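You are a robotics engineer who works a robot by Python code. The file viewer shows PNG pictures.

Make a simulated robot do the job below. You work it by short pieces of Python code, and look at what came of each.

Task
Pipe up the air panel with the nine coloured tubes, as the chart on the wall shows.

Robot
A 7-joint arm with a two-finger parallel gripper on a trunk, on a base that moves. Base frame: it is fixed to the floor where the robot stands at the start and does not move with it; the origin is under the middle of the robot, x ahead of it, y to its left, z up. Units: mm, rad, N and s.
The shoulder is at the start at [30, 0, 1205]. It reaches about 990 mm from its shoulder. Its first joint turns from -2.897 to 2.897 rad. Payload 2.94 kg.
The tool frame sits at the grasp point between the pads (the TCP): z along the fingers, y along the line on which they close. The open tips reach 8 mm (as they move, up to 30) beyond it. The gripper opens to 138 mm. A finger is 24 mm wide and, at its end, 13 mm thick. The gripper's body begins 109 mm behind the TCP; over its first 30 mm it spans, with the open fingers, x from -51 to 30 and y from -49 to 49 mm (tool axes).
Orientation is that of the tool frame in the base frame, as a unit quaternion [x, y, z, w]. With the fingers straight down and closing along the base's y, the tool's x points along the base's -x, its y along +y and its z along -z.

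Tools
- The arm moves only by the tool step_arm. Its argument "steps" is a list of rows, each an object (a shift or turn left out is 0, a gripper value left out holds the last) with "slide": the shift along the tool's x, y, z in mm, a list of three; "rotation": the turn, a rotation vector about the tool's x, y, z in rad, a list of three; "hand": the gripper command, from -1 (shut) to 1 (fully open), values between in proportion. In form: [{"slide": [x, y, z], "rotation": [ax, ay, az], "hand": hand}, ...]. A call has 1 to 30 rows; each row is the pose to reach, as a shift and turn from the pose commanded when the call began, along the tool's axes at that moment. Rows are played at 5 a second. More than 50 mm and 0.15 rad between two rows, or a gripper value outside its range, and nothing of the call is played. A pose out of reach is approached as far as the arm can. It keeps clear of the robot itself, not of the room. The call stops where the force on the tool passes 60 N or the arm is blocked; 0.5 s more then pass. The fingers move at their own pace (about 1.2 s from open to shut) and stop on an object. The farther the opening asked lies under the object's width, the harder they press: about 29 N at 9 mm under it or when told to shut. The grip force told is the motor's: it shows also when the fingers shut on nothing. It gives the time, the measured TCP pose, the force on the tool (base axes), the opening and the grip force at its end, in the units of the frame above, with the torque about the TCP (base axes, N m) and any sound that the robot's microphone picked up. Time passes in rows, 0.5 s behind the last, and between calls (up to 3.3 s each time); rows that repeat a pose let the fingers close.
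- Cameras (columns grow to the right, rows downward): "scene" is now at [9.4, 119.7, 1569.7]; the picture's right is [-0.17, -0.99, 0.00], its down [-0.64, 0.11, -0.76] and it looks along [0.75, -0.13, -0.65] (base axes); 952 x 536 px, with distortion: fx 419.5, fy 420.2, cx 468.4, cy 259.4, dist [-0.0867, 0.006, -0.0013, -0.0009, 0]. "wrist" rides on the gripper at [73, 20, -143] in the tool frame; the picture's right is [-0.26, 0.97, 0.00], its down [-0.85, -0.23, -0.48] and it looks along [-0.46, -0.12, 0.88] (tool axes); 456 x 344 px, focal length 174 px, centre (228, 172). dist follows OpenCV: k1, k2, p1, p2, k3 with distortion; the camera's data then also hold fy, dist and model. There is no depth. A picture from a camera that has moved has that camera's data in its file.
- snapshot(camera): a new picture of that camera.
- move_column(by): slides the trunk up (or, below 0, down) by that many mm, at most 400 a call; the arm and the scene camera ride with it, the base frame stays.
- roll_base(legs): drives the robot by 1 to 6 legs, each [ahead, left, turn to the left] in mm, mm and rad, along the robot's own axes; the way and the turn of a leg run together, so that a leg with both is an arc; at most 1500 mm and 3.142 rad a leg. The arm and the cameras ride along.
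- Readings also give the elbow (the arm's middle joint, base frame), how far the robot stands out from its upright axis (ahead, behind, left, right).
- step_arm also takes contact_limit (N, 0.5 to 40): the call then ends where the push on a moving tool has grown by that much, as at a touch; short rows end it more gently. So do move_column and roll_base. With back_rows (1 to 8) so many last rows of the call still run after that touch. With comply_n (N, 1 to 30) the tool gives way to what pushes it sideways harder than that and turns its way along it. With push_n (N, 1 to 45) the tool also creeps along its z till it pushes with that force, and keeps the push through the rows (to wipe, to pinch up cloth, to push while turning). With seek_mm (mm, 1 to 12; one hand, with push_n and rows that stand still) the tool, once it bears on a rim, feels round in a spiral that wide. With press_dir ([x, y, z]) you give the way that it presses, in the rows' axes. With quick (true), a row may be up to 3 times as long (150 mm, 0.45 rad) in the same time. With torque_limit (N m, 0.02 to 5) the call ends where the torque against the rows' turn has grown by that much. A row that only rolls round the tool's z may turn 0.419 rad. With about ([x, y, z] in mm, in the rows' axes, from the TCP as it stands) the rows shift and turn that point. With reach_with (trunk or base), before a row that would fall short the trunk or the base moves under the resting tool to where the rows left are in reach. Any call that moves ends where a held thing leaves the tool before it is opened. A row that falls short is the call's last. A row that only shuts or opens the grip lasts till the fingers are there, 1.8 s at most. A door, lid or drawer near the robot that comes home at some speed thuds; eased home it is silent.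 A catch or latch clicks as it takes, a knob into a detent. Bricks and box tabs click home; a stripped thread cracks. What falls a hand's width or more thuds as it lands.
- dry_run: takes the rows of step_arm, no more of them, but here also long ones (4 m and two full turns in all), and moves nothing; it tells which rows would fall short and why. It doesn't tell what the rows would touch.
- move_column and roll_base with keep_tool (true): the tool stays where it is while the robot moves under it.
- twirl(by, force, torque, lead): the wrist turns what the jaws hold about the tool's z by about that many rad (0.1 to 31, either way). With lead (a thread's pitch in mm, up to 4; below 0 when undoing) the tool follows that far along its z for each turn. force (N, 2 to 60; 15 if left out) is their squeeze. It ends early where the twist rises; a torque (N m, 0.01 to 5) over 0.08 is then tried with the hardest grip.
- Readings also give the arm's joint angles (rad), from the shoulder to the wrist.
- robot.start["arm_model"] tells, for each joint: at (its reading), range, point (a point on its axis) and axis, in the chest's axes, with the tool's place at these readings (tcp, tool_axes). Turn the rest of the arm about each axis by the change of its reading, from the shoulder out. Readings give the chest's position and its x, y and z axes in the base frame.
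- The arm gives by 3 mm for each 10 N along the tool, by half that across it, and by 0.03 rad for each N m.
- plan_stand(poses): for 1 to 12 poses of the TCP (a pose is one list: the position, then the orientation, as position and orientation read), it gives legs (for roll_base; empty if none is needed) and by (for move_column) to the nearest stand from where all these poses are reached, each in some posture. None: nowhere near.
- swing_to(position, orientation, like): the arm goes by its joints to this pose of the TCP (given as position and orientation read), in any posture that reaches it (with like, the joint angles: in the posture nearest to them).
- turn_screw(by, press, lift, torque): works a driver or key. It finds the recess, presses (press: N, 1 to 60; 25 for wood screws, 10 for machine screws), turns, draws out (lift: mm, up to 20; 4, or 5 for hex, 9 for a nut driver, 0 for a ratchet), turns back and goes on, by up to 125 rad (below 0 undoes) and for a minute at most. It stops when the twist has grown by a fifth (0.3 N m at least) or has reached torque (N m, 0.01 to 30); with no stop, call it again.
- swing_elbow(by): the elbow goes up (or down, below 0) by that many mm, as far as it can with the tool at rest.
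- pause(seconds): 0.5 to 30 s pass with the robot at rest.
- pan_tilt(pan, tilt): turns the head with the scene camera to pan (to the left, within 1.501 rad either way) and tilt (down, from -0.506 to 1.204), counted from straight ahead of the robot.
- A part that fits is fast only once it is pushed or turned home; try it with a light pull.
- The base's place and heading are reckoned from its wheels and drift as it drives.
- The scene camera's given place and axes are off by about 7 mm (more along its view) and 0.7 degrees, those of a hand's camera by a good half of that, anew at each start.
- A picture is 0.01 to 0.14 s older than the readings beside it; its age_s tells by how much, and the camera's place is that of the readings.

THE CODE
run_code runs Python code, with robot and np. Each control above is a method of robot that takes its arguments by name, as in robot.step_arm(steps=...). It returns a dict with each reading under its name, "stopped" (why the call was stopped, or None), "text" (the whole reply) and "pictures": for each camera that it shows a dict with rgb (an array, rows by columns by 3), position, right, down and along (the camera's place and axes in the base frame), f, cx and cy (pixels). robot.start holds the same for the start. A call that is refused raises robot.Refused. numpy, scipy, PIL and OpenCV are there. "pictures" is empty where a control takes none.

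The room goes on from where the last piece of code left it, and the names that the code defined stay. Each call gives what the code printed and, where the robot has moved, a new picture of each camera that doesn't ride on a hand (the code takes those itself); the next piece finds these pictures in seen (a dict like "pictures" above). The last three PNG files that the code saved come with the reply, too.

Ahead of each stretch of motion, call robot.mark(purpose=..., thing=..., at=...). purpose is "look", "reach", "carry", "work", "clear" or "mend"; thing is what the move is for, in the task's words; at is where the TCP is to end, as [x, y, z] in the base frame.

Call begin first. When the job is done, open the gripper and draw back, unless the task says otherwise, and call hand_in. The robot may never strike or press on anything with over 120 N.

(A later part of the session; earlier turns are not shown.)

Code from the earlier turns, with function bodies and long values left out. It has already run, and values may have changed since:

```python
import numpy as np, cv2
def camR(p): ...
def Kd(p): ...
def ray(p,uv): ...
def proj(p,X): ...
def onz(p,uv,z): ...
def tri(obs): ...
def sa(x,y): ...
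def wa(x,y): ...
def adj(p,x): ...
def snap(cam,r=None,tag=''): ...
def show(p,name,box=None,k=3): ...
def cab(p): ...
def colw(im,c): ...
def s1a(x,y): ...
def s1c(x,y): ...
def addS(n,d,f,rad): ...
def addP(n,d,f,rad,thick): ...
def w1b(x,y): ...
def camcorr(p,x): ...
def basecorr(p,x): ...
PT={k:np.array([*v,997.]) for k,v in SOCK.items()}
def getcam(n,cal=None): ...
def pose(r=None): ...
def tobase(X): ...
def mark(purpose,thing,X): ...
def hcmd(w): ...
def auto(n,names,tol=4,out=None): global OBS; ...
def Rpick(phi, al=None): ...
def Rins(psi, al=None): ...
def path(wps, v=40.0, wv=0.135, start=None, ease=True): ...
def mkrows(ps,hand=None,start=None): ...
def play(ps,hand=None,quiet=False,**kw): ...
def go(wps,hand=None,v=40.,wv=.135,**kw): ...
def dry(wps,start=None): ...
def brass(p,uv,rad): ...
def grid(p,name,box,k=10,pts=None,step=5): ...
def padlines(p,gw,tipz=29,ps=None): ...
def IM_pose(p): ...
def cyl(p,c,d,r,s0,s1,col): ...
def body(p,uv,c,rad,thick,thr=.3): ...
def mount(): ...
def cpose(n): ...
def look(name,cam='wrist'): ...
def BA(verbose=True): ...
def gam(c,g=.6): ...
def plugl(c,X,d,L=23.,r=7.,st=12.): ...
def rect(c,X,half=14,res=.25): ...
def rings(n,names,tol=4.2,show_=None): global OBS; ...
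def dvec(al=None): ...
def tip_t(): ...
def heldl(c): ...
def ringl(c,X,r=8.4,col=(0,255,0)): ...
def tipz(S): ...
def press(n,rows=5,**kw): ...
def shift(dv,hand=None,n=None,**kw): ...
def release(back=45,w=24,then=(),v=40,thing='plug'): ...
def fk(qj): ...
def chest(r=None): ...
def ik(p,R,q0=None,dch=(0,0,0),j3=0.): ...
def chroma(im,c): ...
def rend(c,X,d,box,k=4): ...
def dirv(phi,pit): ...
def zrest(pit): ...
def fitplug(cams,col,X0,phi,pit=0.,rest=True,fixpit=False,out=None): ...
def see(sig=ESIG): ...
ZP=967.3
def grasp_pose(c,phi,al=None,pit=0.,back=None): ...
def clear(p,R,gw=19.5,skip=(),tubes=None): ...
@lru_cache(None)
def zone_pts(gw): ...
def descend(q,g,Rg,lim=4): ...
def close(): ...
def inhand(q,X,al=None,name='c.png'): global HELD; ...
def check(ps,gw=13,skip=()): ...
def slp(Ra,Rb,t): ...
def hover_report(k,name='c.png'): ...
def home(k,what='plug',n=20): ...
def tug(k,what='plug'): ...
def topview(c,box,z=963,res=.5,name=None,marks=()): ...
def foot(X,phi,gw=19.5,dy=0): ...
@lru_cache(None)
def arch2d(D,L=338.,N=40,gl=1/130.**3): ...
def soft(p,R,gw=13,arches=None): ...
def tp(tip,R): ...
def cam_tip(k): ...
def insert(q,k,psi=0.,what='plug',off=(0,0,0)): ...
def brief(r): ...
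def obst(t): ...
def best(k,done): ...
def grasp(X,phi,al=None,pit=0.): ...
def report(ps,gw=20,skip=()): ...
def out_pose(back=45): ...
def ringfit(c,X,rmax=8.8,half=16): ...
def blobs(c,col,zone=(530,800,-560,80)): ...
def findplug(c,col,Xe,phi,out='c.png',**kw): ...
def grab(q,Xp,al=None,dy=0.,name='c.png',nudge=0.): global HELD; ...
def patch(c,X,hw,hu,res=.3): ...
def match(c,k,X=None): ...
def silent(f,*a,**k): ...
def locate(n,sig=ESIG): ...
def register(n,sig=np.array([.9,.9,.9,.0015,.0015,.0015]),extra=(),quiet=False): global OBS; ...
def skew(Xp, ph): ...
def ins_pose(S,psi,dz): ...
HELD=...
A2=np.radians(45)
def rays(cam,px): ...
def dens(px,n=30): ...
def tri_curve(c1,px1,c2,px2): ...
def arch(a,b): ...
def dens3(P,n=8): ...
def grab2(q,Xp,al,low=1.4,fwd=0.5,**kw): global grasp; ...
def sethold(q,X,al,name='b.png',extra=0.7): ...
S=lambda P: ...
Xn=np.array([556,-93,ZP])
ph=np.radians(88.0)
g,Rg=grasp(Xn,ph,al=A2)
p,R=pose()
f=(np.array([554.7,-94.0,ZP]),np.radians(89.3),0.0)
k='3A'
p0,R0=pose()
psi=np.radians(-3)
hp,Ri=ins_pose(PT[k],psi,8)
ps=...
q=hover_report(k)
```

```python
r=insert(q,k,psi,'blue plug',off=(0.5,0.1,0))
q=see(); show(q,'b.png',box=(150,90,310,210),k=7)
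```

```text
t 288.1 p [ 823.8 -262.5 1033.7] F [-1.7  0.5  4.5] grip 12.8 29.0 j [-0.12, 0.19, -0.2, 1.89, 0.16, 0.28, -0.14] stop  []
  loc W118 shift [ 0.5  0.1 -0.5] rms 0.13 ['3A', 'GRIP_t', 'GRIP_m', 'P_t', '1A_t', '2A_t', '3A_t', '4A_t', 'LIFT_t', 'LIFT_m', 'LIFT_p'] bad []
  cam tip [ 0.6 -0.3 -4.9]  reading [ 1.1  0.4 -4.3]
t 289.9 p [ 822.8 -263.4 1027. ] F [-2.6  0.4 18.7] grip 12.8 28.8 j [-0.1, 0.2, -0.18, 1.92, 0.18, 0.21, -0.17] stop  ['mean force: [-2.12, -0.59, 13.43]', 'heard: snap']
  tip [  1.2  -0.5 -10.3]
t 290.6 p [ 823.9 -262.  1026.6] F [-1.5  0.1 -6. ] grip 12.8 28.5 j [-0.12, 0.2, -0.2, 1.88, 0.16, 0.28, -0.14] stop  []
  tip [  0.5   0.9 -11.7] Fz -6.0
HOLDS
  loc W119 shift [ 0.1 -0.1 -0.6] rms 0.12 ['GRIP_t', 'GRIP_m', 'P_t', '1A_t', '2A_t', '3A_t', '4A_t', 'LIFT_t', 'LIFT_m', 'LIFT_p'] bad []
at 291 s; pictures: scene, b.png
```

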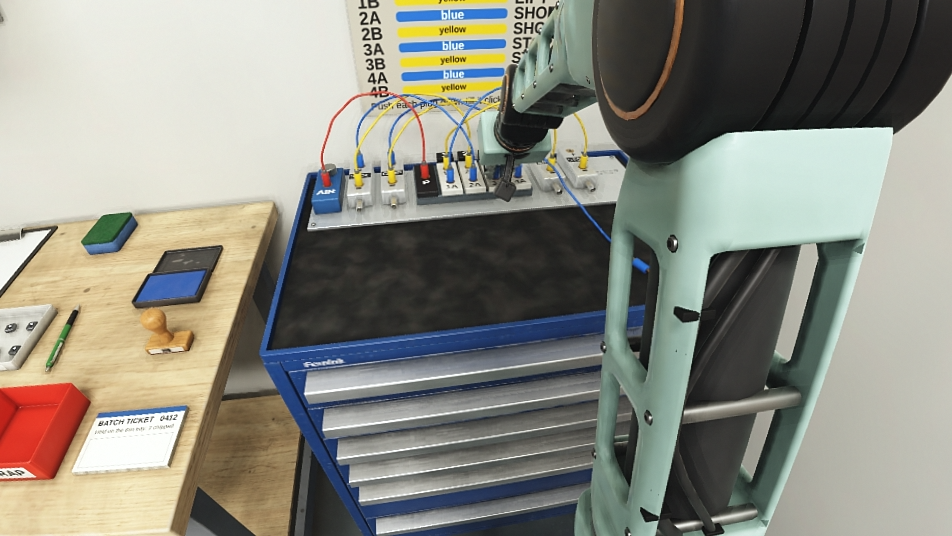

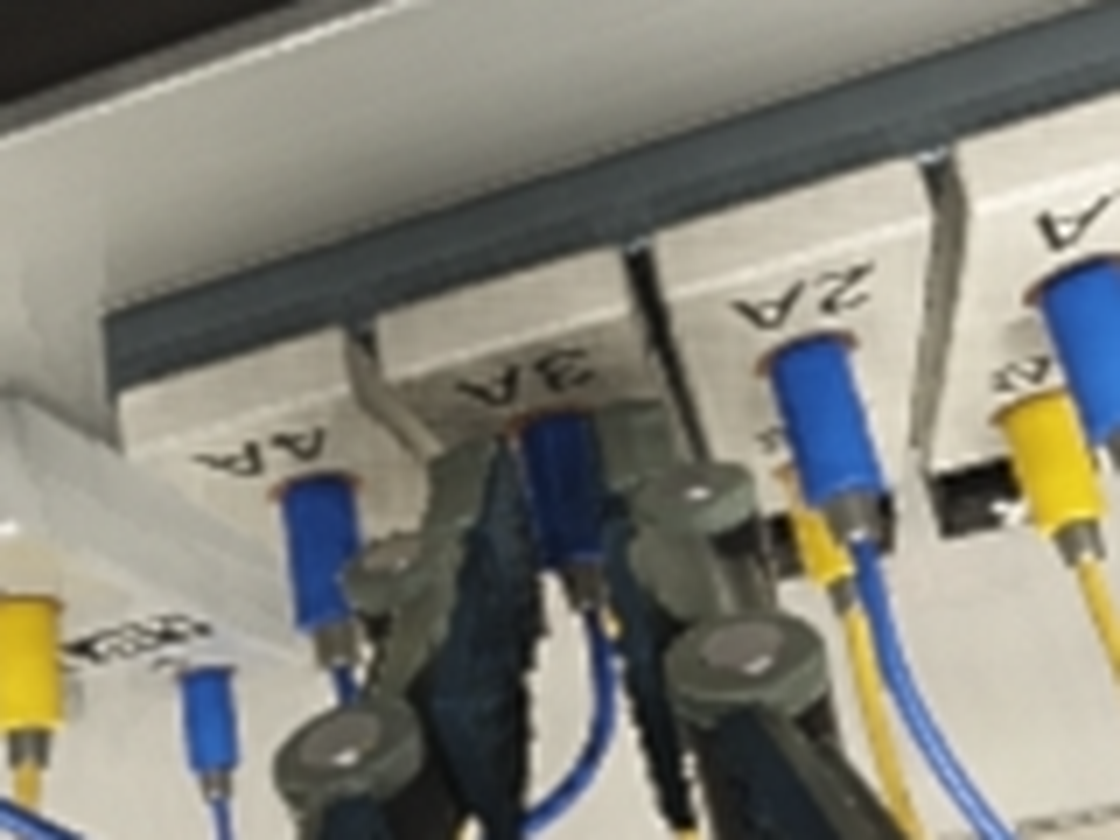

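```python
c=look('S119','scene')
grid(gam(c,0.7),'a.png',(590,215,670,290),12)
for px in [(600,229),(608,239),(634,261),(641,266),(647,270)]:
    print(px,np.round(onz(c,np.array([px],float),ZP),1))
H0=dict(HELD)
for al in (45,47):
    g,Rg=grasp(np.array([600,-440,ZP]),np.radians(-135),al=np.radians(al))
    print(ik(g,Rg),ik(g+[0,0,21],Rg),ik(g+[0,0,50],Rg))
    HELD['c']=Rg.T@(np.array([600,-440,ZP])-g-[0,0,1]); HELD['d']=Rg.T@dirv(np.radians(-135),0)
    for pd in (25,30,35,40,45):
        for dz in (8,-11.5):
            hp_,Ri_=ins_pose(PT['STOP+'],np.radians(pd),dz)
            print(al,pd,dz,{a:round(b) for a,b in soft(hp_,Ri_).items() if b<40}, ik(hp_,Ri_)); check([(hp_,Ri_)])
HELD.update(H0)
```

```text
(600, 229) [ 698.5 -415.2  967.3]
(608, 239) [ 670.5 -417.5  967.3]
(634, 261) [ 611.9 -435.6  967.3]
(641, 266) [ 599.2 -441.1  967.3]
(647, 270) [ 589.2 -446.1  967.3]
([0.11, 0.55, -0.0, 1.48, -0.59, 1.66, -0.78], 0.0) ([0.11, 0.53, -0.0, 1.45, -0.59, 1.7, -0.81], 0.0) ([0.11, 0.51, -0.0, 1.4, -0.6, 1.76, -0.85], 0.0)
45 25 8 {'3B/STOP-': 2} ([0.52, 0.71, 0.0, 1.04, 0.75, 1.01, -1.23], 0.0)
  clear {'tip': (22.3, 'cylR'), 'finger': (27.3, 'STOP-'), 'body': (87.5, 'wall'), 'cam': (102.8, 'top'), 'wrist': (125.7, 'wall')}
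45 25 -11.5 {'3B/STOP-': -1} ([0.52, 0.72, 0.0, 1.08, 0.77, 0.98, -1.27], 0.0)
  clear {'tip': (2.8, 'cylR'), 'finger': (13.5, 'STOP-'), 'body': (76.0, 'STOP-'), 'cam': (83.3, 'top'), 'wrist': (125.7, 'wall')}
45 30 8 {'3B/STOP-': 7} ([0.54, 0.77, 0.0, 0.93, 0.75, 1.12, -1.28], 0.0)
  clear {'tip': (22.3, 'cylR'), 'finger': (26.0, 'STOP-'), 'body': (80.8, 'wall'), 'cam': (102.8, 'top'), 'wrist': (117.4, 'wall')}
45 30 -11.5 {'3B/STOP-': 4} ([0.54, 0.77, 0.0, 0.98, 0.77, 1.08, -1.32], 0.0)
  clear {'tip': (2.8, 'cylR'), 'finger': (13.1, 'STOP-'), 'body': (78.1, 'STOP-'), 'cam': (83.3, 'top'), 'wrist': (117.4, 'wall')}
45 35 8 {'3B/STOP-': 11} ([0.55, 0.84, 0.0, 0.8, 0.76, 1.23, -1.32], 0.0)
  clear {'tip': (22.3, 'cylR'), 'finger': (25.5, 'STOP-'), 'body': (73.8, 'wall'), 'cam': (102.8, 'top'), 'wrist': (108.5, 'wall')}
45 35 -11.5 {'3B/STOP-': 9} ([0.55, 0.84, 0.0, 0.85, 0.77, 1.19, -1.36], 0.0)
  clear {'tip': (2.8, 'cylR'), 'finger': (13.6, 'STOP-'), 'body': (73.8, 'wall'), 'cam': (83.3, 'top'), 'wrist': (108.5, 'wall')}
45 40 8 {'3B/STOP-': 16} ([0.56, 0.94, 0.0, 0.61, 0.76, 1.36, -1.33], 0.0)
  clear {'tip': (22.3, 'cylR'), 'finger': (25.4, 'STOP-'), 'body': (66.5, 'wall'), 'cam': (102.8, 'top'), 'wrist': (99.1, 'wall')}
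45 40 -11.5 {'3B/STOP-': 15} ([0.56, 0.93, 0.0, 0.69, 0.77, 1.31, -1.38], 0.0)
  clear {'tip': (2.8, 'cylR'), 'finger': (15.7, 'STOP-'), 'body': (66.5, 'wall'), 'cam': (83.3, 'top'), 'wrist': (99.1, 'wall')}
45 45 8 {'3B/STOP-': 20} ([0.57, 1.16, -0.01, 0.19, 0.77, 1.57, -1.26], 1.0)
  clear {'tip': (22.3, 'cylR'), 'finger': (26.1, 'STOP-'), 'body': (59.1, 'wall'), 'cam': (102.8, 'top'), 'wrist': (89.3, 'wall')}
45 45 -11.5 {'3B/STOP-': 20} ([0.57, 1.07, 0.0, 0.42, 0.77, 1.47, -1.35], 0.0)
  clear {'tip': (2.8, 'cylR'), 'finger': (18.5, 'STOP-'), 'body': (59.1, 'wall'), 'cam': (83.3, 'top'), 'wrist': (89.3, 'wall')}
([0.12, 0.53, -0.0, 1.49, -0.57, 1.64, -0.79], 0.0) ([0.12, 0.51, -0.0, 1.45, -0.57, 1.68, -0.82], 0.0) ([0.12, 0.49, -0.0, 1.4, -0.58, 1.74, -0.86], 0.0)
47 25 8 {'3B/STOP-': 1} ([0.53, 0.7, 0.0, 1.08, 0.8, 0.99, -1.29], 0.0)
  clear {'tip': (22.3, 'cylR'), 'finger': (26.3, 'STOP-'), 'body': (89.1, 'STOP-'), 'cam': (96.6, 'top'), 'wrist': (131.1, 'wall')}
47 25 -11.5 {'3B/STOP-': -1} ([0.53, 0.7, 0.0, 1.12, 0.82, 0.95, -1.33], 0.0)
  clear {'tip': (2.8, 'cylR'), 'finger': (11.9, 'STOP-'), 'body': (74.9, 'STOP-'), 'cam': (77.1, 'top'), 'wrist': (131.1, 'wall')}
47 30 8 {'3B/STOP-': 6} ([0.54, 0.76, 0.0, 0.97, 0.8, 1.09, -1.33], 0.0)
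  clear {'tip': (22.3, 'cylR'), 'finger': (25.0, 'STOP-'), 'body': (84.2, 'wall'), 'cam': (96.6, 'top'), 'wrist': (122.5, 'wall')}
47 30 -11.5 {'3B/STOP-': 4} ([0.54, 0.76, 0.0, 1.02, 0.82, 1.06, -1.37], 0.0)
  clear {'tip': (2.8, 'cylR'), 'finger': (11.6, 'STOP-'), 'body': (77.1, 'STOP-'), 'cam': (77.1, 'top'), 'wrist': (122.5, 'wall')}
47 35 8 {'3B/STOP-': 11} ([0.56, 0.83, 0.0, 0.84, 0.8, 1.21, -1.36], 0.0)
  clear {'tip': (22.3, 'cylR'), 'finger': (24.5, 'STOP-'), 'body': (77.0, 'wall'), 'cam': (96.6, 'top'), 'wrist': (113.4, 'wall')}
47 35 -11.5 {'3B/STOP-': 10} ([0.56, 0.83, 0.0, 0.89, 0.82, 1.17, -1.4], 0.0)
  clear {'tip': (2.8, 'cylR'), 'finger': (12.7, 'STOP-'), 'body': (77.0, 'wall'), 'cam': (77.1, 'top'), 'wrist': (113.4, 'wall')}
47 40 8 {'3B/STOP-': 16} ([0.57, 0.92, 0.0, 0.67, 0.8, 1.33, -1.37], 0.0)
  clear {'tip': (22.3, 'cylR'), 'finger': (24.8, 'STOP-'), 'body': (69.6, 'wall'), 'cam': (96.6, 'top'), 'wrist': (103.6, 'wall')}
47 40 -11.5 {'3B/STOP-': 15} ([0.57, 0.92, 0.0, 0.73, 0.81, 1.29, -1.42], 0.0)
  clear {'tip': (2.8, 'cylR'), 'finger': (15.0, 'STOP-'), 'body': (69.6, 'wall'), 'cam': (77.1, 'top'), 'wrist': (103.6, 'wall')}
47 45 8 {'3B/STOP-': 20} ([0.58, 1.09, 0.0, 0.35, 0.8, 1.51, -1.33], 0.0)
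  clear {'tip': (22.3, 'cylR'), 'finger': (25.5, 'STOP-'), 'body': (61.9, 'wall'), 'cam': (96.6, 'top'), 'wrist': (93.5, 'wall')}
47 45 -11.5 {'3B/STOP-': 20} ([0.58, 1.04, 0.0, 0.49, 0.81, 1.44, -1.4], 0.0)
  clear {'tip': (2.8, 'cylR'), 'finger': (18.0, 'STOP-'), 'body': (61.9, 'wall'), 'cam': (77.1, 'top'), 'wrist': (93.5, 'wall')}
at 291 s; pictures: a.png
```

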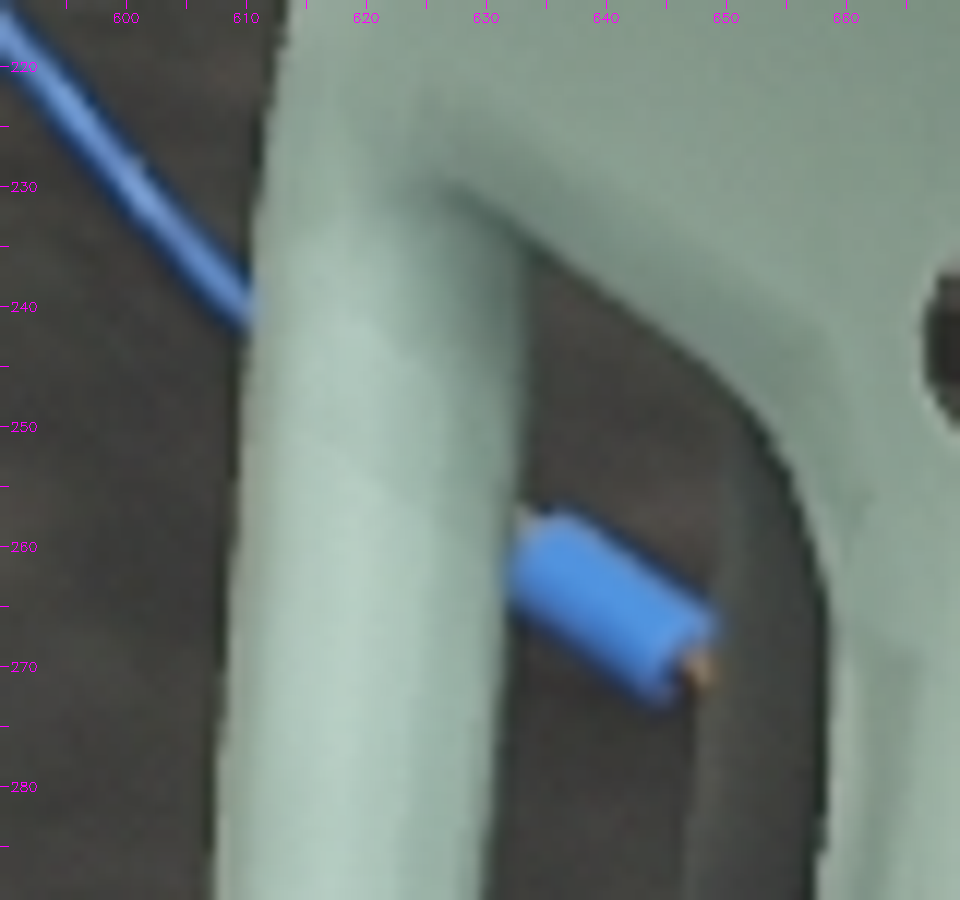

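```python
f=fitplug([c],'b',np.array([602,-440,ZP]),np.radians(-152),0.0,fixpit=True,out='a.png'); print(f,np.degrees(f[1]))
for al in (45,47,49):
    g,Rg=grasp(f[0],f[1],al=np.radians(al))
    print(al,ik(g,Rg),ik(g+[0,0,21],Rg),ik(g+[0,0,50],Rg)); report([(g+[0,0,21],Rg),(g,Rg)])
```

```text
plug b [ 601.3 -441.3  967.3] phi -155.8 pitch 0.0 cost 32.8
(array([ 601.3, -441.3,  967.3]), np.float64(-2.7188376421622307), 0.0) -155.7779220771958
45 ([0.21, 0.71, -0.0, 1.21, -0.45, 1.88, -0.62], 0.0) ([0.21, 0.69, -0.0, 1.17, -0.46, 1.92, -0.64], 0.0) ([0.21, 0.68, -0.0, 1.12, -0.47, 1.99, -0.68], 0.0)
  clear {'tip': (194.7, 'cylR'), 'finger': (14.3, 'top'), 'body': (65.9, 'top'), 'cam': (155.0, 'top'), 'wrist': (92.8, 'wall')}
  soft [32, 17]
47 ([0.22, 0.68, -0.0, 1.23, -0.44, 1.85, -0.62], 0.0) ([0.22, 0.67, -0.0, 1.19, -0.44, 1.89, -0.64], 0.0) ([0.22, 0.65, -0.0, 1.14, -0.45, 1.96, -0.68], 0.0)
  clear {'tip': (194.9, 'cylR'), 'finger': (15.0, 'top'), 'body': (70.3, 'top'), 'cam': (157.2, 'top'), 'wrist': (99.7, 'wall')}
  soft [42, 28]
49 ([0.23, 0.66, -0.0, 1.25, -0.42, 1.82, -0.62], 0.0) ([0.23, 0.64, -0.0, 1.21, -0.42, 1.86, -0.65], 0.0) ([0.23, 0.63, -0.0, 1.16, -0.43, 1.93, -0.68], 0.0)
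  clear {'tip': (195.2, 'cylR'), 'finger': (15.7, 'top'), 'body': (74.6, 'top'), 'cam': (159.2, 'top'), 'wrist': (106.3, 'STOP-')}
  soft [52, 39]
at 291 s; pictures: a.png
```

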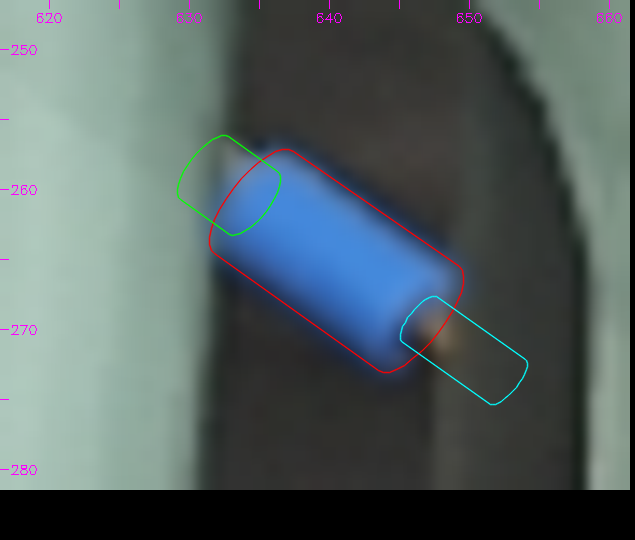

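```python
A3=np.radians(47)
Xe=np.array([602.3,-441.3,ZP]); phe=np.radians(-154.5)
g,Rg=grasp(Xe,phe,al=A3)
out,R=out_pose(50)
ps=path([(out,R),(np.array([725,-280,1100.]),slp(R,Rg,.2)),(np.array([655,-360,1100.]),slp(R,Rg,.62)),(g+[3,8,50],slp(R,Rg,.95)),(g+[0,0,21],Rg)],v=40)
for a,b in ps: print(np.round(a), np.round(b[:,2],2), min(soft(a,b,20).values()))
report(ps)
dr=robot.dry_run(steps=mkrows(ps[:30]))['text']; print(dr)
if 'every row' in dr:
    release(thing='blue plug in 3A',w=20.5)
    mark('reach','free end of the blue tube',g)
    play(ps,20.5)
    q=see(); show(q,'b.png',k=3)
    f=fitplug([q],'b',Xe,phe,0.0,fixpit=True,out='c.png'); print(f, np.degrees(f[1]))
```

```text
[ 809. -261. 1046.] [ 0.7 -0.  -0.7] 17.0
[ 781. -261. 1072.] [ 0.7 -0.  -0.7] 40.0
[ 750. -269. 1091.] [ 0.6 -0.  -0.8] 71.0
[ 725. -280. 1100.] [ 0.5 -0.  -0.9] 94.0
[ 706. -293. 1100.] [ 0.3 -0.1 -0.9] 112.0
[ 690. -310. 1100.] [ 0.2 -0.1 -1. ] 127.0
[ 676. -328. 1100.] [ 0.1 -0.1 -1. ] 139.0
[ 663. -347. 1100.] [-0.1 -0.1 -1. ] 135.0
[ 652. -365. 1100.] [-0.2 -0.1 -1. ] 132.0
[ 642. -383. 1091.] [-0.3 -0.2 -0.9] 125.0
[ 632. -402. 1074.] [-0.4 -0.2 -0.9] 114.0
[ 625. -419. 1051.] [-0.5 -0.2 -0.8] 94.0
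[ 621. -429. 1028.] [-0.6 -0.3 -0.8] 63.0
[ 619. -433. 1010.] [-0.6 -0.3 -0.7] 42.0
  clear {'tip': (10.6, '3A'), 'finger': (36.0, 'top'), 'body': (91.3, 'top'), 'cam': (103.5, 'top'), 'wrist': (100.3, 'wall')}
  soft [17, 40, 71, 94, 112, 127, 139, 135, 132, 125, 114, 94, 63, 42]
every row is in reach
t 295.3 p [ 619.6 -433.2 1009.7] F [ 0.3 -0.2  0.2] grip 20.7 0.0 j [0.03, 0.68, -0.32, 1.2, -0.3, 1.83, -0.78] stop  []
  loc W120 shift [0. 0. 0.] rms None [] bad []
plug b [ 601.7 -441.1  967.3] phi -156.6 pitch 0.0 cost 162.9
(array([ 601.7, -441.1,  967.3]), np.float64(-2.732778529919616), 0.0) -156.57667610835955
at 295 s; pictures: scene, b.png, c.png
```

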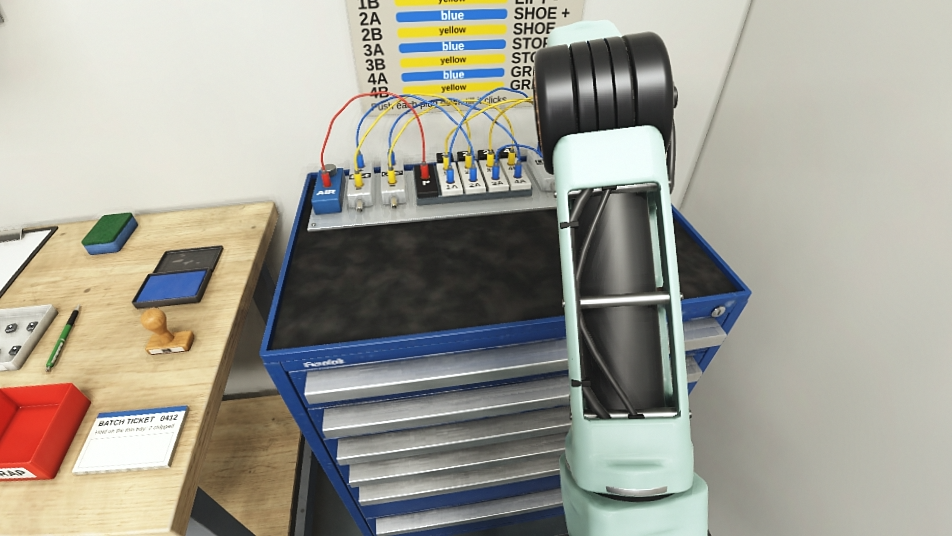

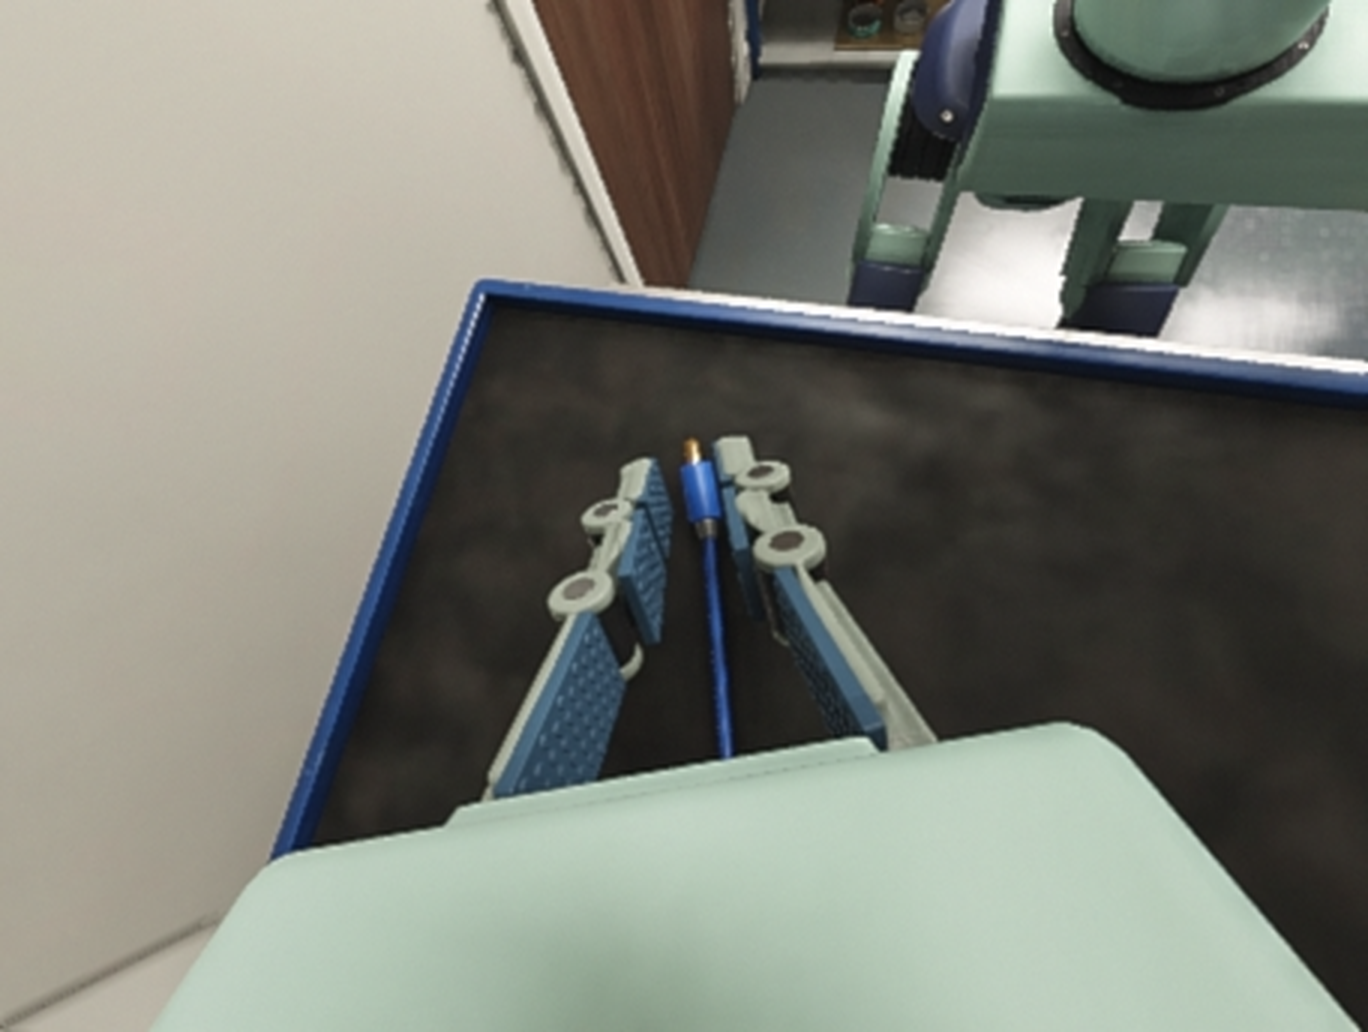

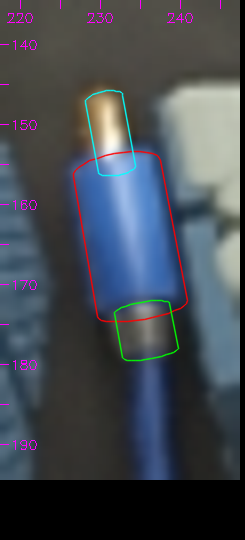

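```python
o,d=rays(c,[(684,196),(715,100),(746,10)])
for e in d: print('corner',np.round(o+e*(975-o[0])/e[0]))
f=(np.array([601.6,-440.9,ZP]),np.radians(-155.7),0.0)
r=grab2(q,f,A3,low=0.5,fwd=0.7,name='b.png')
print(HELD)
k='STOP+'; psi=np.radians(35)
p0,R0=pose()
hp,Ri=ins_pose(PT[k],psi,8)
ps=path([(p0+[3,0,32],slp(R0,Ri,.06)),tp([700,-470,1048],slp(R0,Ri,.55)),tp([820,-494,1055],slp(R0,Ri,.95)),tp([893,-482,1040],Ri),tp([926,-449,1018],Ri),(hp,Ri)],v=33)
for a,b in ps: print(np.round(a), np.round(a+b@tip_t()), np.round(b[:,2],2), np.round(a-b[:,2]*330), ik(a,b))
report(ps)
print(robot.dry_run(steps=mkrows(ps[:30]))['text'])
```

```text
corner [ 975. -795.  827.]
corner [ 975. -785. 1076.]
corner [ 975. -788. 1259.]
t 296.5 p [ 616.4 -431.4  989.6] F [0.  0.3 2.7] grip 20.7 0.0 j [0.03, 0.7, -0.32, 1.23, -0.29, 1.8, -0.74] stop  []
  off [-1.6  2.1  1.2]
t 297.5 p [ 616.6 -433.4  989.3] F [-0.4  0.   0.1] grip 12.8 29.5 j [0.03, 0.7, -0.32, 1.24, -0.29, 1.8, -0.74] stop  ['mean force: [-0.12, 0.02, 1.28]']
  loc W121 shift [0. 0. 0.] rms None [] bad []
  in hand d,h,y 18.6 -21.5 -0.2
  h used -23.1
GRIPPED
{'c': array([-1.7,  0. , 30.1]), 'd': array([0.7, 0. , 0.7])}
[ 618. -433. 1011.] [ 580. -450.  985.] [-0.6 -0.3 -0.8] [ 810. -347. 1264.] ([0.23, 0.63, -0.0, 1.22, -0.41, 1.85, -0.65], 0.0)
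[ 624. -434. 1035.] [ 590. -450. 1004.] [-0.5 -0.2 -0.8] [ 786. -363. 1314.] ([0.26, 0.56, -0.0, 1.21, -0.35, 1.81, -0.71], 0.0)
[ 637. -438. 1055.] [ 607. -452. 1019.] [-0.4 -0.2 -0.9] [ 761. -385. 1356.] ([0.3, 0.51, -0.0, 1.18, -0.27, 1.77, -0.77], 0.0)
[ 654. -445. 1071.] [ 629. -456. 1031.] [-0.3 -0.1 -1. ] [ 740. -412. 1388.] ([0.35, 0.49, -0.0, 1.13, -0.18, 1.73, -0.84], 0.0)
[ 674. -452. 1084.] [ 654. -461. 1041.] [-0.1 -0.  -1. ] [ 719. -442. 1411.] ([0.4, 0.49, -0.0, 1.08, -0.08, 1.69, -0.9], 0.0)
[ 695. -461. 1093.] [ 681. -467. 1047.] [-0.  0. -1.] [ 699. -473. 1422.] ([0.46, 0.49, -0.0, 1.04, 0.03, 1.64, -0.96], 0.0)
[ 714. -468. 1096.] [ 706. -471. 1048.] [ 0.1  0.1 -1. ] [ 678. -504. 1422.] ([0.51, 0.49, -0.0, 1.04, 0.15, 1.57, -1.03], 0.0)
[ 734. -479. 1097.] [ 731. -478. 1049.] [ 0.2  0.2 -1. ] [ 658. -538. 1413.] ([0.57, 0.5, 0.0, 1.04, 0.28, 1.5, -1.12], 0.0)
[ 754. -491. 1098.] [ 757. -487. 1050.] [ 0.3  0.2 -0.9] [ 641. -573. 1397.] ([0.63, 0.53, 0.0, 1.04, 0.42, 1.44, -1.21], 0.0)
[ 775. -501. 1099.] [ 785. -493. 1052.] [ 0.5  0.3 -0.8] [ 628. -605. 1375.] ([0.68, 0.56, 0.0, 1.03, 0.56, 1.4, -1.31], 0.0)
[ 800. -505. 1099.] [ 815. -494. 1055.] [ 0.5  0.4 -0.8] [ 622. -630. 1347.] ([0.71, 0.61, 0.0, 1.02, 0.71, 1.35, -1.4], 0.0)
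[ 832. -503. 1096.] [ 850. -491. 1052.] [ 0.6  0.4 -0.7] [ 643. -636. 1331.] ([0.69, 0.69, 0.0, 0.93, 0.76, 1.34, -1.39], 0.0)
[ 868. -497. 1085.] [ 887. -484. 1042.] [ 0.6  0.4 -0.7] [ 672. -634. 1312.] ([0.65, 0.78, 0.0, 0.82, 0.79, 1.33, -1.37], 0.0)
[ 894. -479. 1073.] [ 913. -466. 1030.] [ 0.6  0.4 -0.7] [ 696. -618. 1298.] ([0.61, 0.82, 0.0, 0.78, 0.79, 1.29, -1.35], 0.0)
[ 909. -460. 1058.] [ 928. -447. 1015.] [ 0.6  0.4 -0.7] [ 711. -599. 1283.] ([0.57, 0.83, 0.0, 0.81, 0.8, 1.24, -1.35], 0.0)
[ 914. -454. 1046.] [ 933. -440. 1003.] [ 0.6  0.4 -0.7] [ 716. -592. 1271.] ([0.56, 0.83, 0.0, 0.84, 0.8, 1.21, -1.36], 0.0)
  clear {'tip': (23.0, 'cylR'), 'finger': (23.6, 'STOP-'), 'body': (77.3, 'wall'), 'cam': (97.2, 'top'), 'wrist': (111.2, 'wall')}
  soft [57, 97, 122, 132, 137, 144, 127, 110, 96, 81, 61, 37, 28, 18, 11, 8]
every row is in reach
at 298 s; pictures: scene, b.png
```

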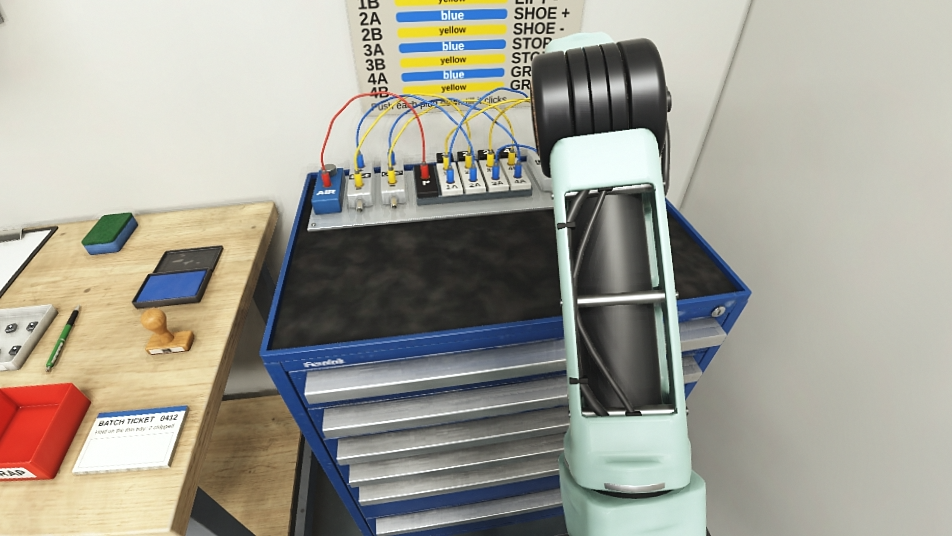

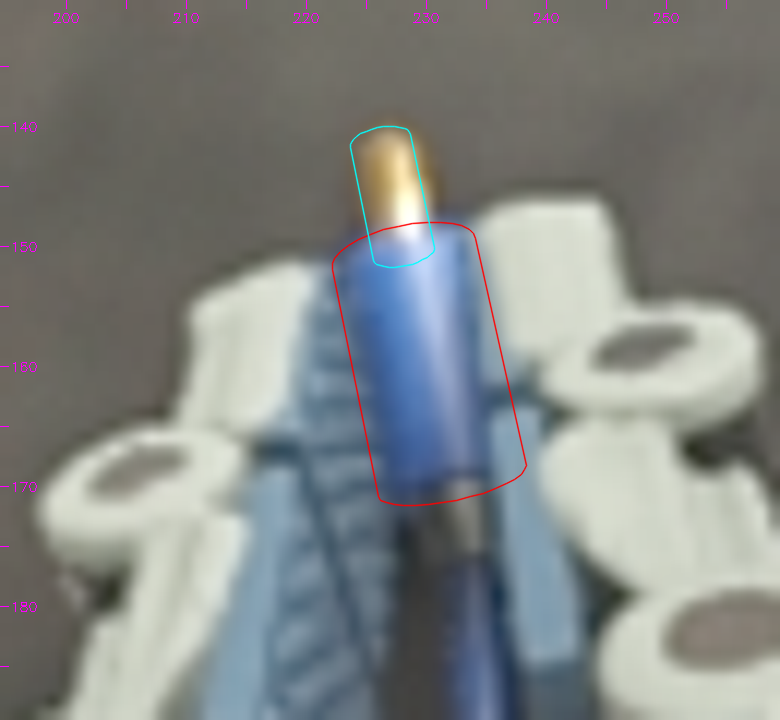

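```python
am=robot.start['arm_model']
try:
    J=am['joints'] if isinstance(am,dict) and 'joints' in am else am
    print({k_:type(v) for k_,v in am.items()} if isinstance(am,dict) else type(am))
    tcp=np.array(am['tcp']); ax=np.array(am['tool_axes'])
    for j in J[3:]: print(np.round(ax@(np.array(j['point'])-tcp)), np.round(ax@np.array(j['axis']),2))
except Exception as e: print(e, am)
```

```text
{'at': <class 'list'>, 'range': <class 'list'>, 'point': <class 'list'>, 'axis': <class 'list'>, 'slides': <class 'list'>, 'tcp': <class 'list'>, 'tool_axes': <class 'list'>}
slice(3, None, None) {'at': [-0.09896, 0.04887, -0.16284, 1.68564, 0.00803, 1.40778, -0.06493], 'range': [[-2.86234, 2.86234], [-1.46608, 2.05949], [-2.56563, 2.56563], [0.03491, 2.56563], [-2.86234, 2.86234], [-2.00713, 2.00713], [-3.00197, 3.00197]], 'point': [[30.0, 0.0, -140.0], [30.0, 0.0, 0.0], [35.3, 0.5, 107.9], [81.6, -0.5, 357.9], [197.4, -7.7, 373.5], [431.8, -22.9, 334.9], [431.8, -22.9, 264.9]], 'axis': [[0.0, 0.0, -1.0], [-0.0989, 0.9951, 0.0], [0.0486, 0.0048, 0.9988], [0.0636, 0.9979, -0.0079], [0.9847, -0.064, -0.1623], [0.0649, 0.9979, 0.0], [0.0001, 0.0, -1.0]], 'slides': [False, False, False, False, False, False, False], 'tcp': [431.8, -22.9, 62.9], 'tool_axes': [[-1.0, -0.0001, -0.0001], [-0.0001, 1.0, 0.0], [0.0001, 0.0, -1.0]]}
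at 298 s; pictures: none, as the robot has not moved
```

```python
mark('carry','blue tube to STOP +',hp)
play(ps,0)
q=hover_report(k)
show(q,'b.png',k=3)
```

```text
t 301.2 p [ 915.2 -452.1 1046.8] F [-0.   0.5 -1. ] grip 12.8 28.5 j [0.55, 0.83, -0.02, 0.83, 0.81, 1.21, -1.36] stop  []
  loc W122 shift [ 0.2 -0.3 -0.3] rms 0.09 ['STOP+', '2A_t', '3A_t', '4A_t', 'LIFT_t', 'STOP_t', 'LIFT_m', 'STOP_m', 'STOP_p'] bad []
  tip-socket [2.4 0.7 8.4] axis [   0.    -0.7 -100. ]
at 301 s; pictures: scene, c.png, b.png
```

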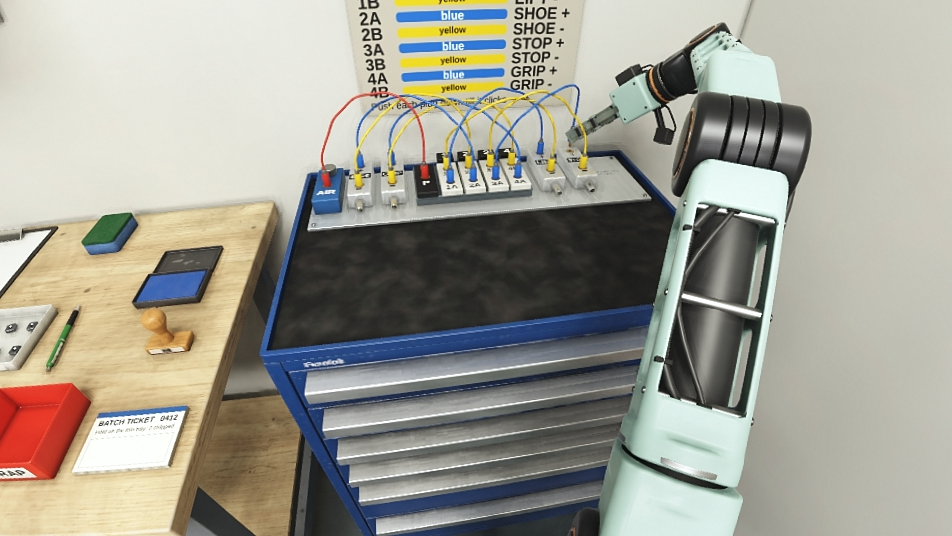

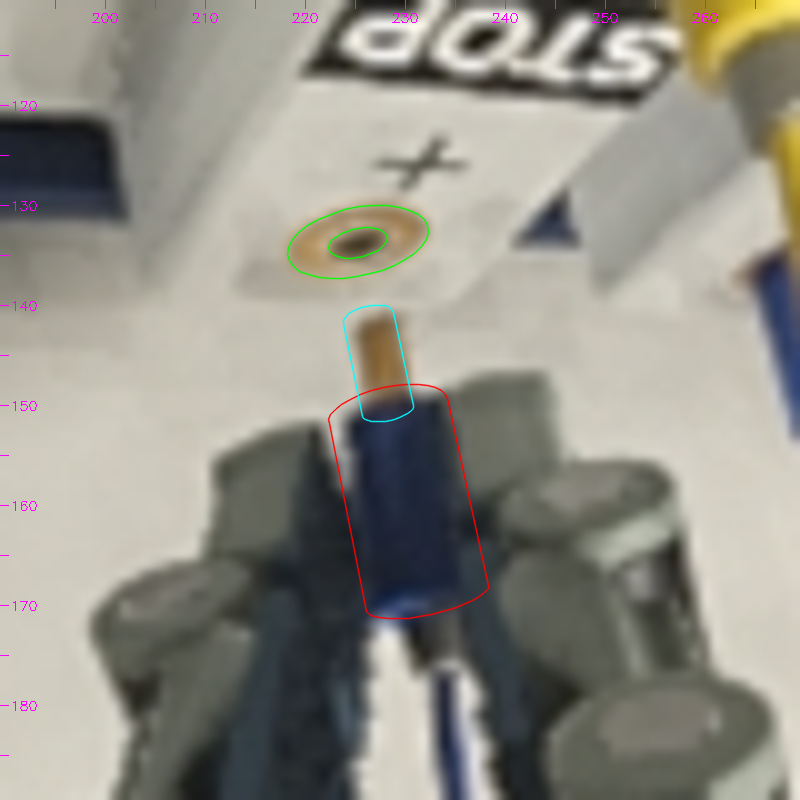

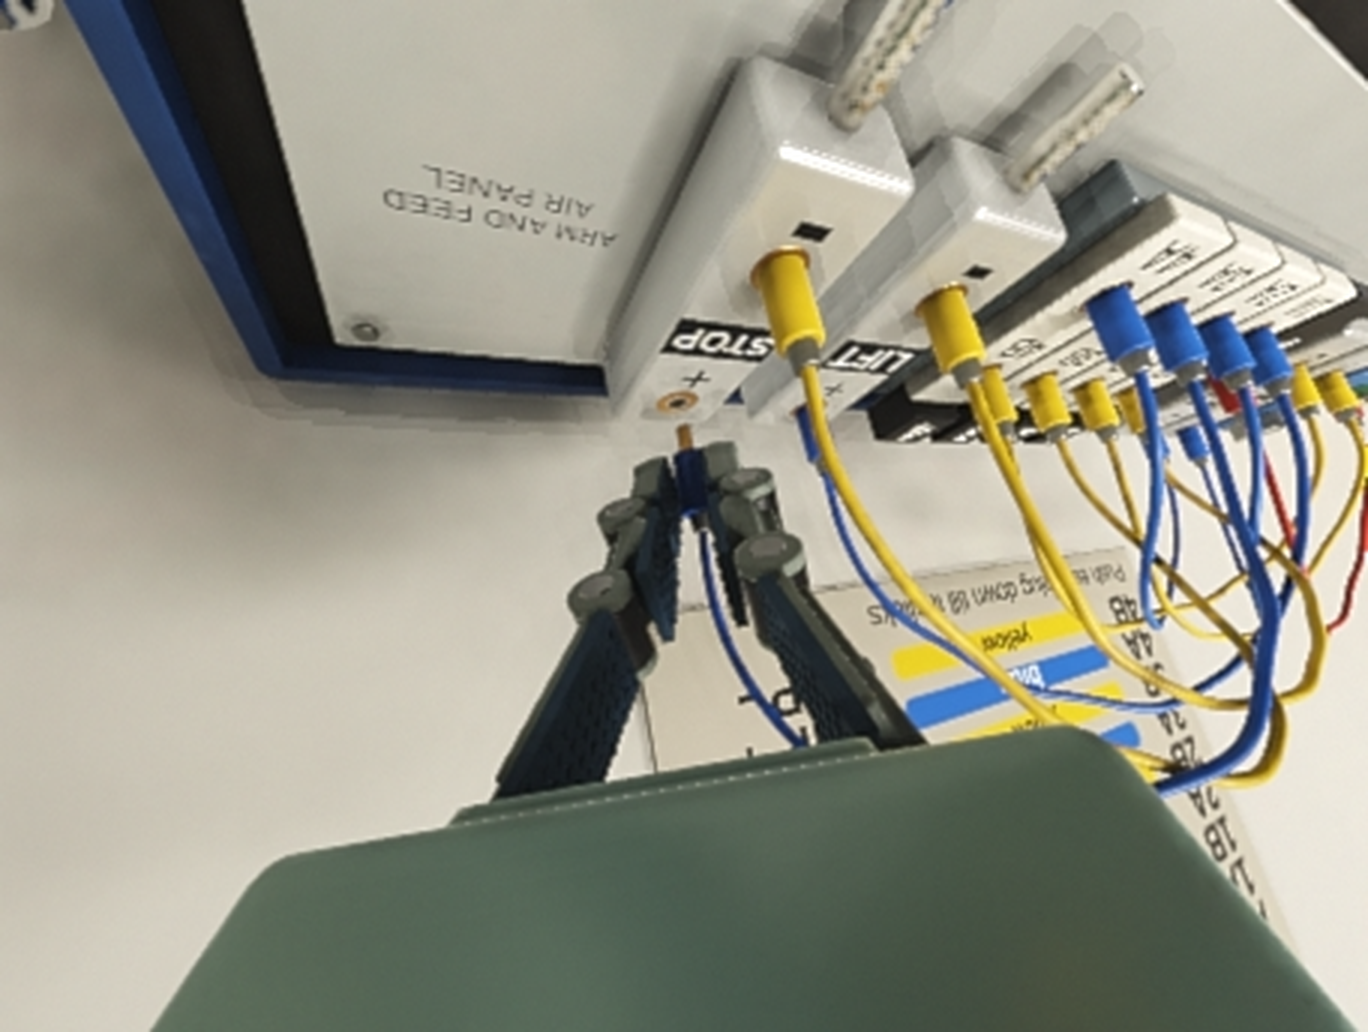

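```python
HELD['c']=HELD['c']-0.6*HELD['d']; HELD['c'][1]=0.7
mark('work','press the blue plug into STOP +',hp+[0,0,-19])
shift([[-1.5,-1.1,-4.5]])
q=hover_report(k)
```

```text
t 301.8 p [ 912.5 -452.5 1043.6] F [0.6 0.7 1. ] grip 12.8 28.7 j [0.55, 0.83, -0.02, 0.85, 0.82, 1.2, -1.38] stop  []
  loc W123 shift [ 0.9 -0.4 -1.2] rms 0.13 ['STOP+', '3A_t', '4A_t', 'LIFT_t', 'STOP_t', 'LIFT_m', 'STOP_m', 'LIFT_p', 'STOP_p'] bad []
  tip-socket [0.1 0.3 4.9] axis [  -0.    -0.6 -100. ]
at 302 s; pictures: scene, c.png
```

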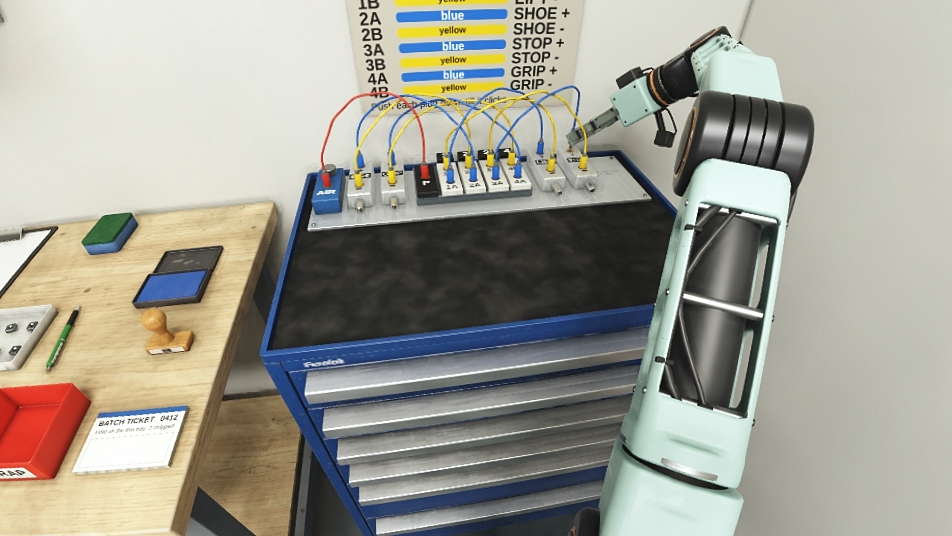

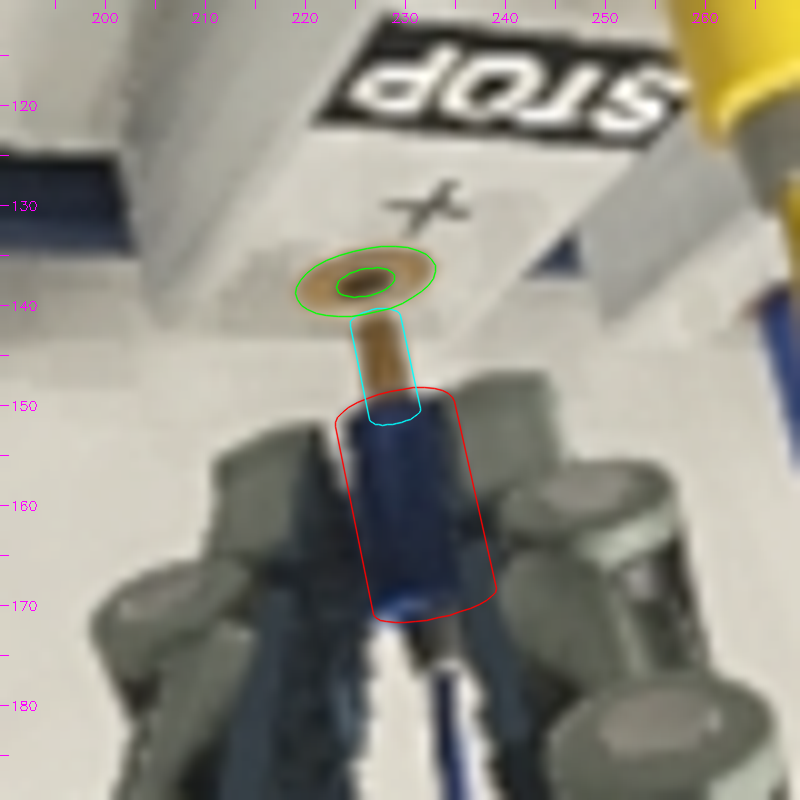

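```python
HELD['c'][1]=0.55
r=insert(q,k,psi,'blue plug')
q=see(); show(q,'b.png',k=3)
```

```text
t 303.6 p [ 913.2 -452.3 1032. ] F [-0.3  0.4  2.5] grip 12.8 29.1 j [0.56, 0.83, -0.0, 0.88, 0.83, 1.18, -1.4] stop stopped in row 5: the force on the tool changed by as much as was aske []
  loc W124 shift [-0.3 -0.   0.4] rms 0.19 ['STOP+', '2A_t', '3A_t', '4A_t', 'LIFT_t', 'STOP_t', 'LIFT_m', 'STOP_m'] bad []
  cam tip [ 0.5  0.3 -6.2]  reading [-0.6  2.  -5.5]
t 305.4 p [ 911.8 -452.7 1024.1] F [ 0.4  0.5 18.8] grip 12.8 28.9 j [0.57, 0.83, 0.01, 0.93, 0.85, 1.14, -1.44] stop  ['mean force: [0.43, 0.52, 12.96]', 'heard: snap']
  tip [ -1.    1.8 -12.9]
t 306.1 p [ 913.8 -452.3 1026. ] F [-2.1  2.9 -6.2] grip 12.8 29.1 j [0.56, 0.84, -0.0, 0.88, 0.82, 1.18, -1.4] stop  []
  tip [ -0.6   1.9 -11.8] Fz -6.2
HOLDS
  loc W125 shift [0.  0.3 0.4] rms 0.11 ['2A_t', '3A_t', '4A_t', 'LIFT_t', 'STOP_t', 'LIFT_m', 'STOP_m'] bad []
at 306 s; pictures: scene, b.png
```

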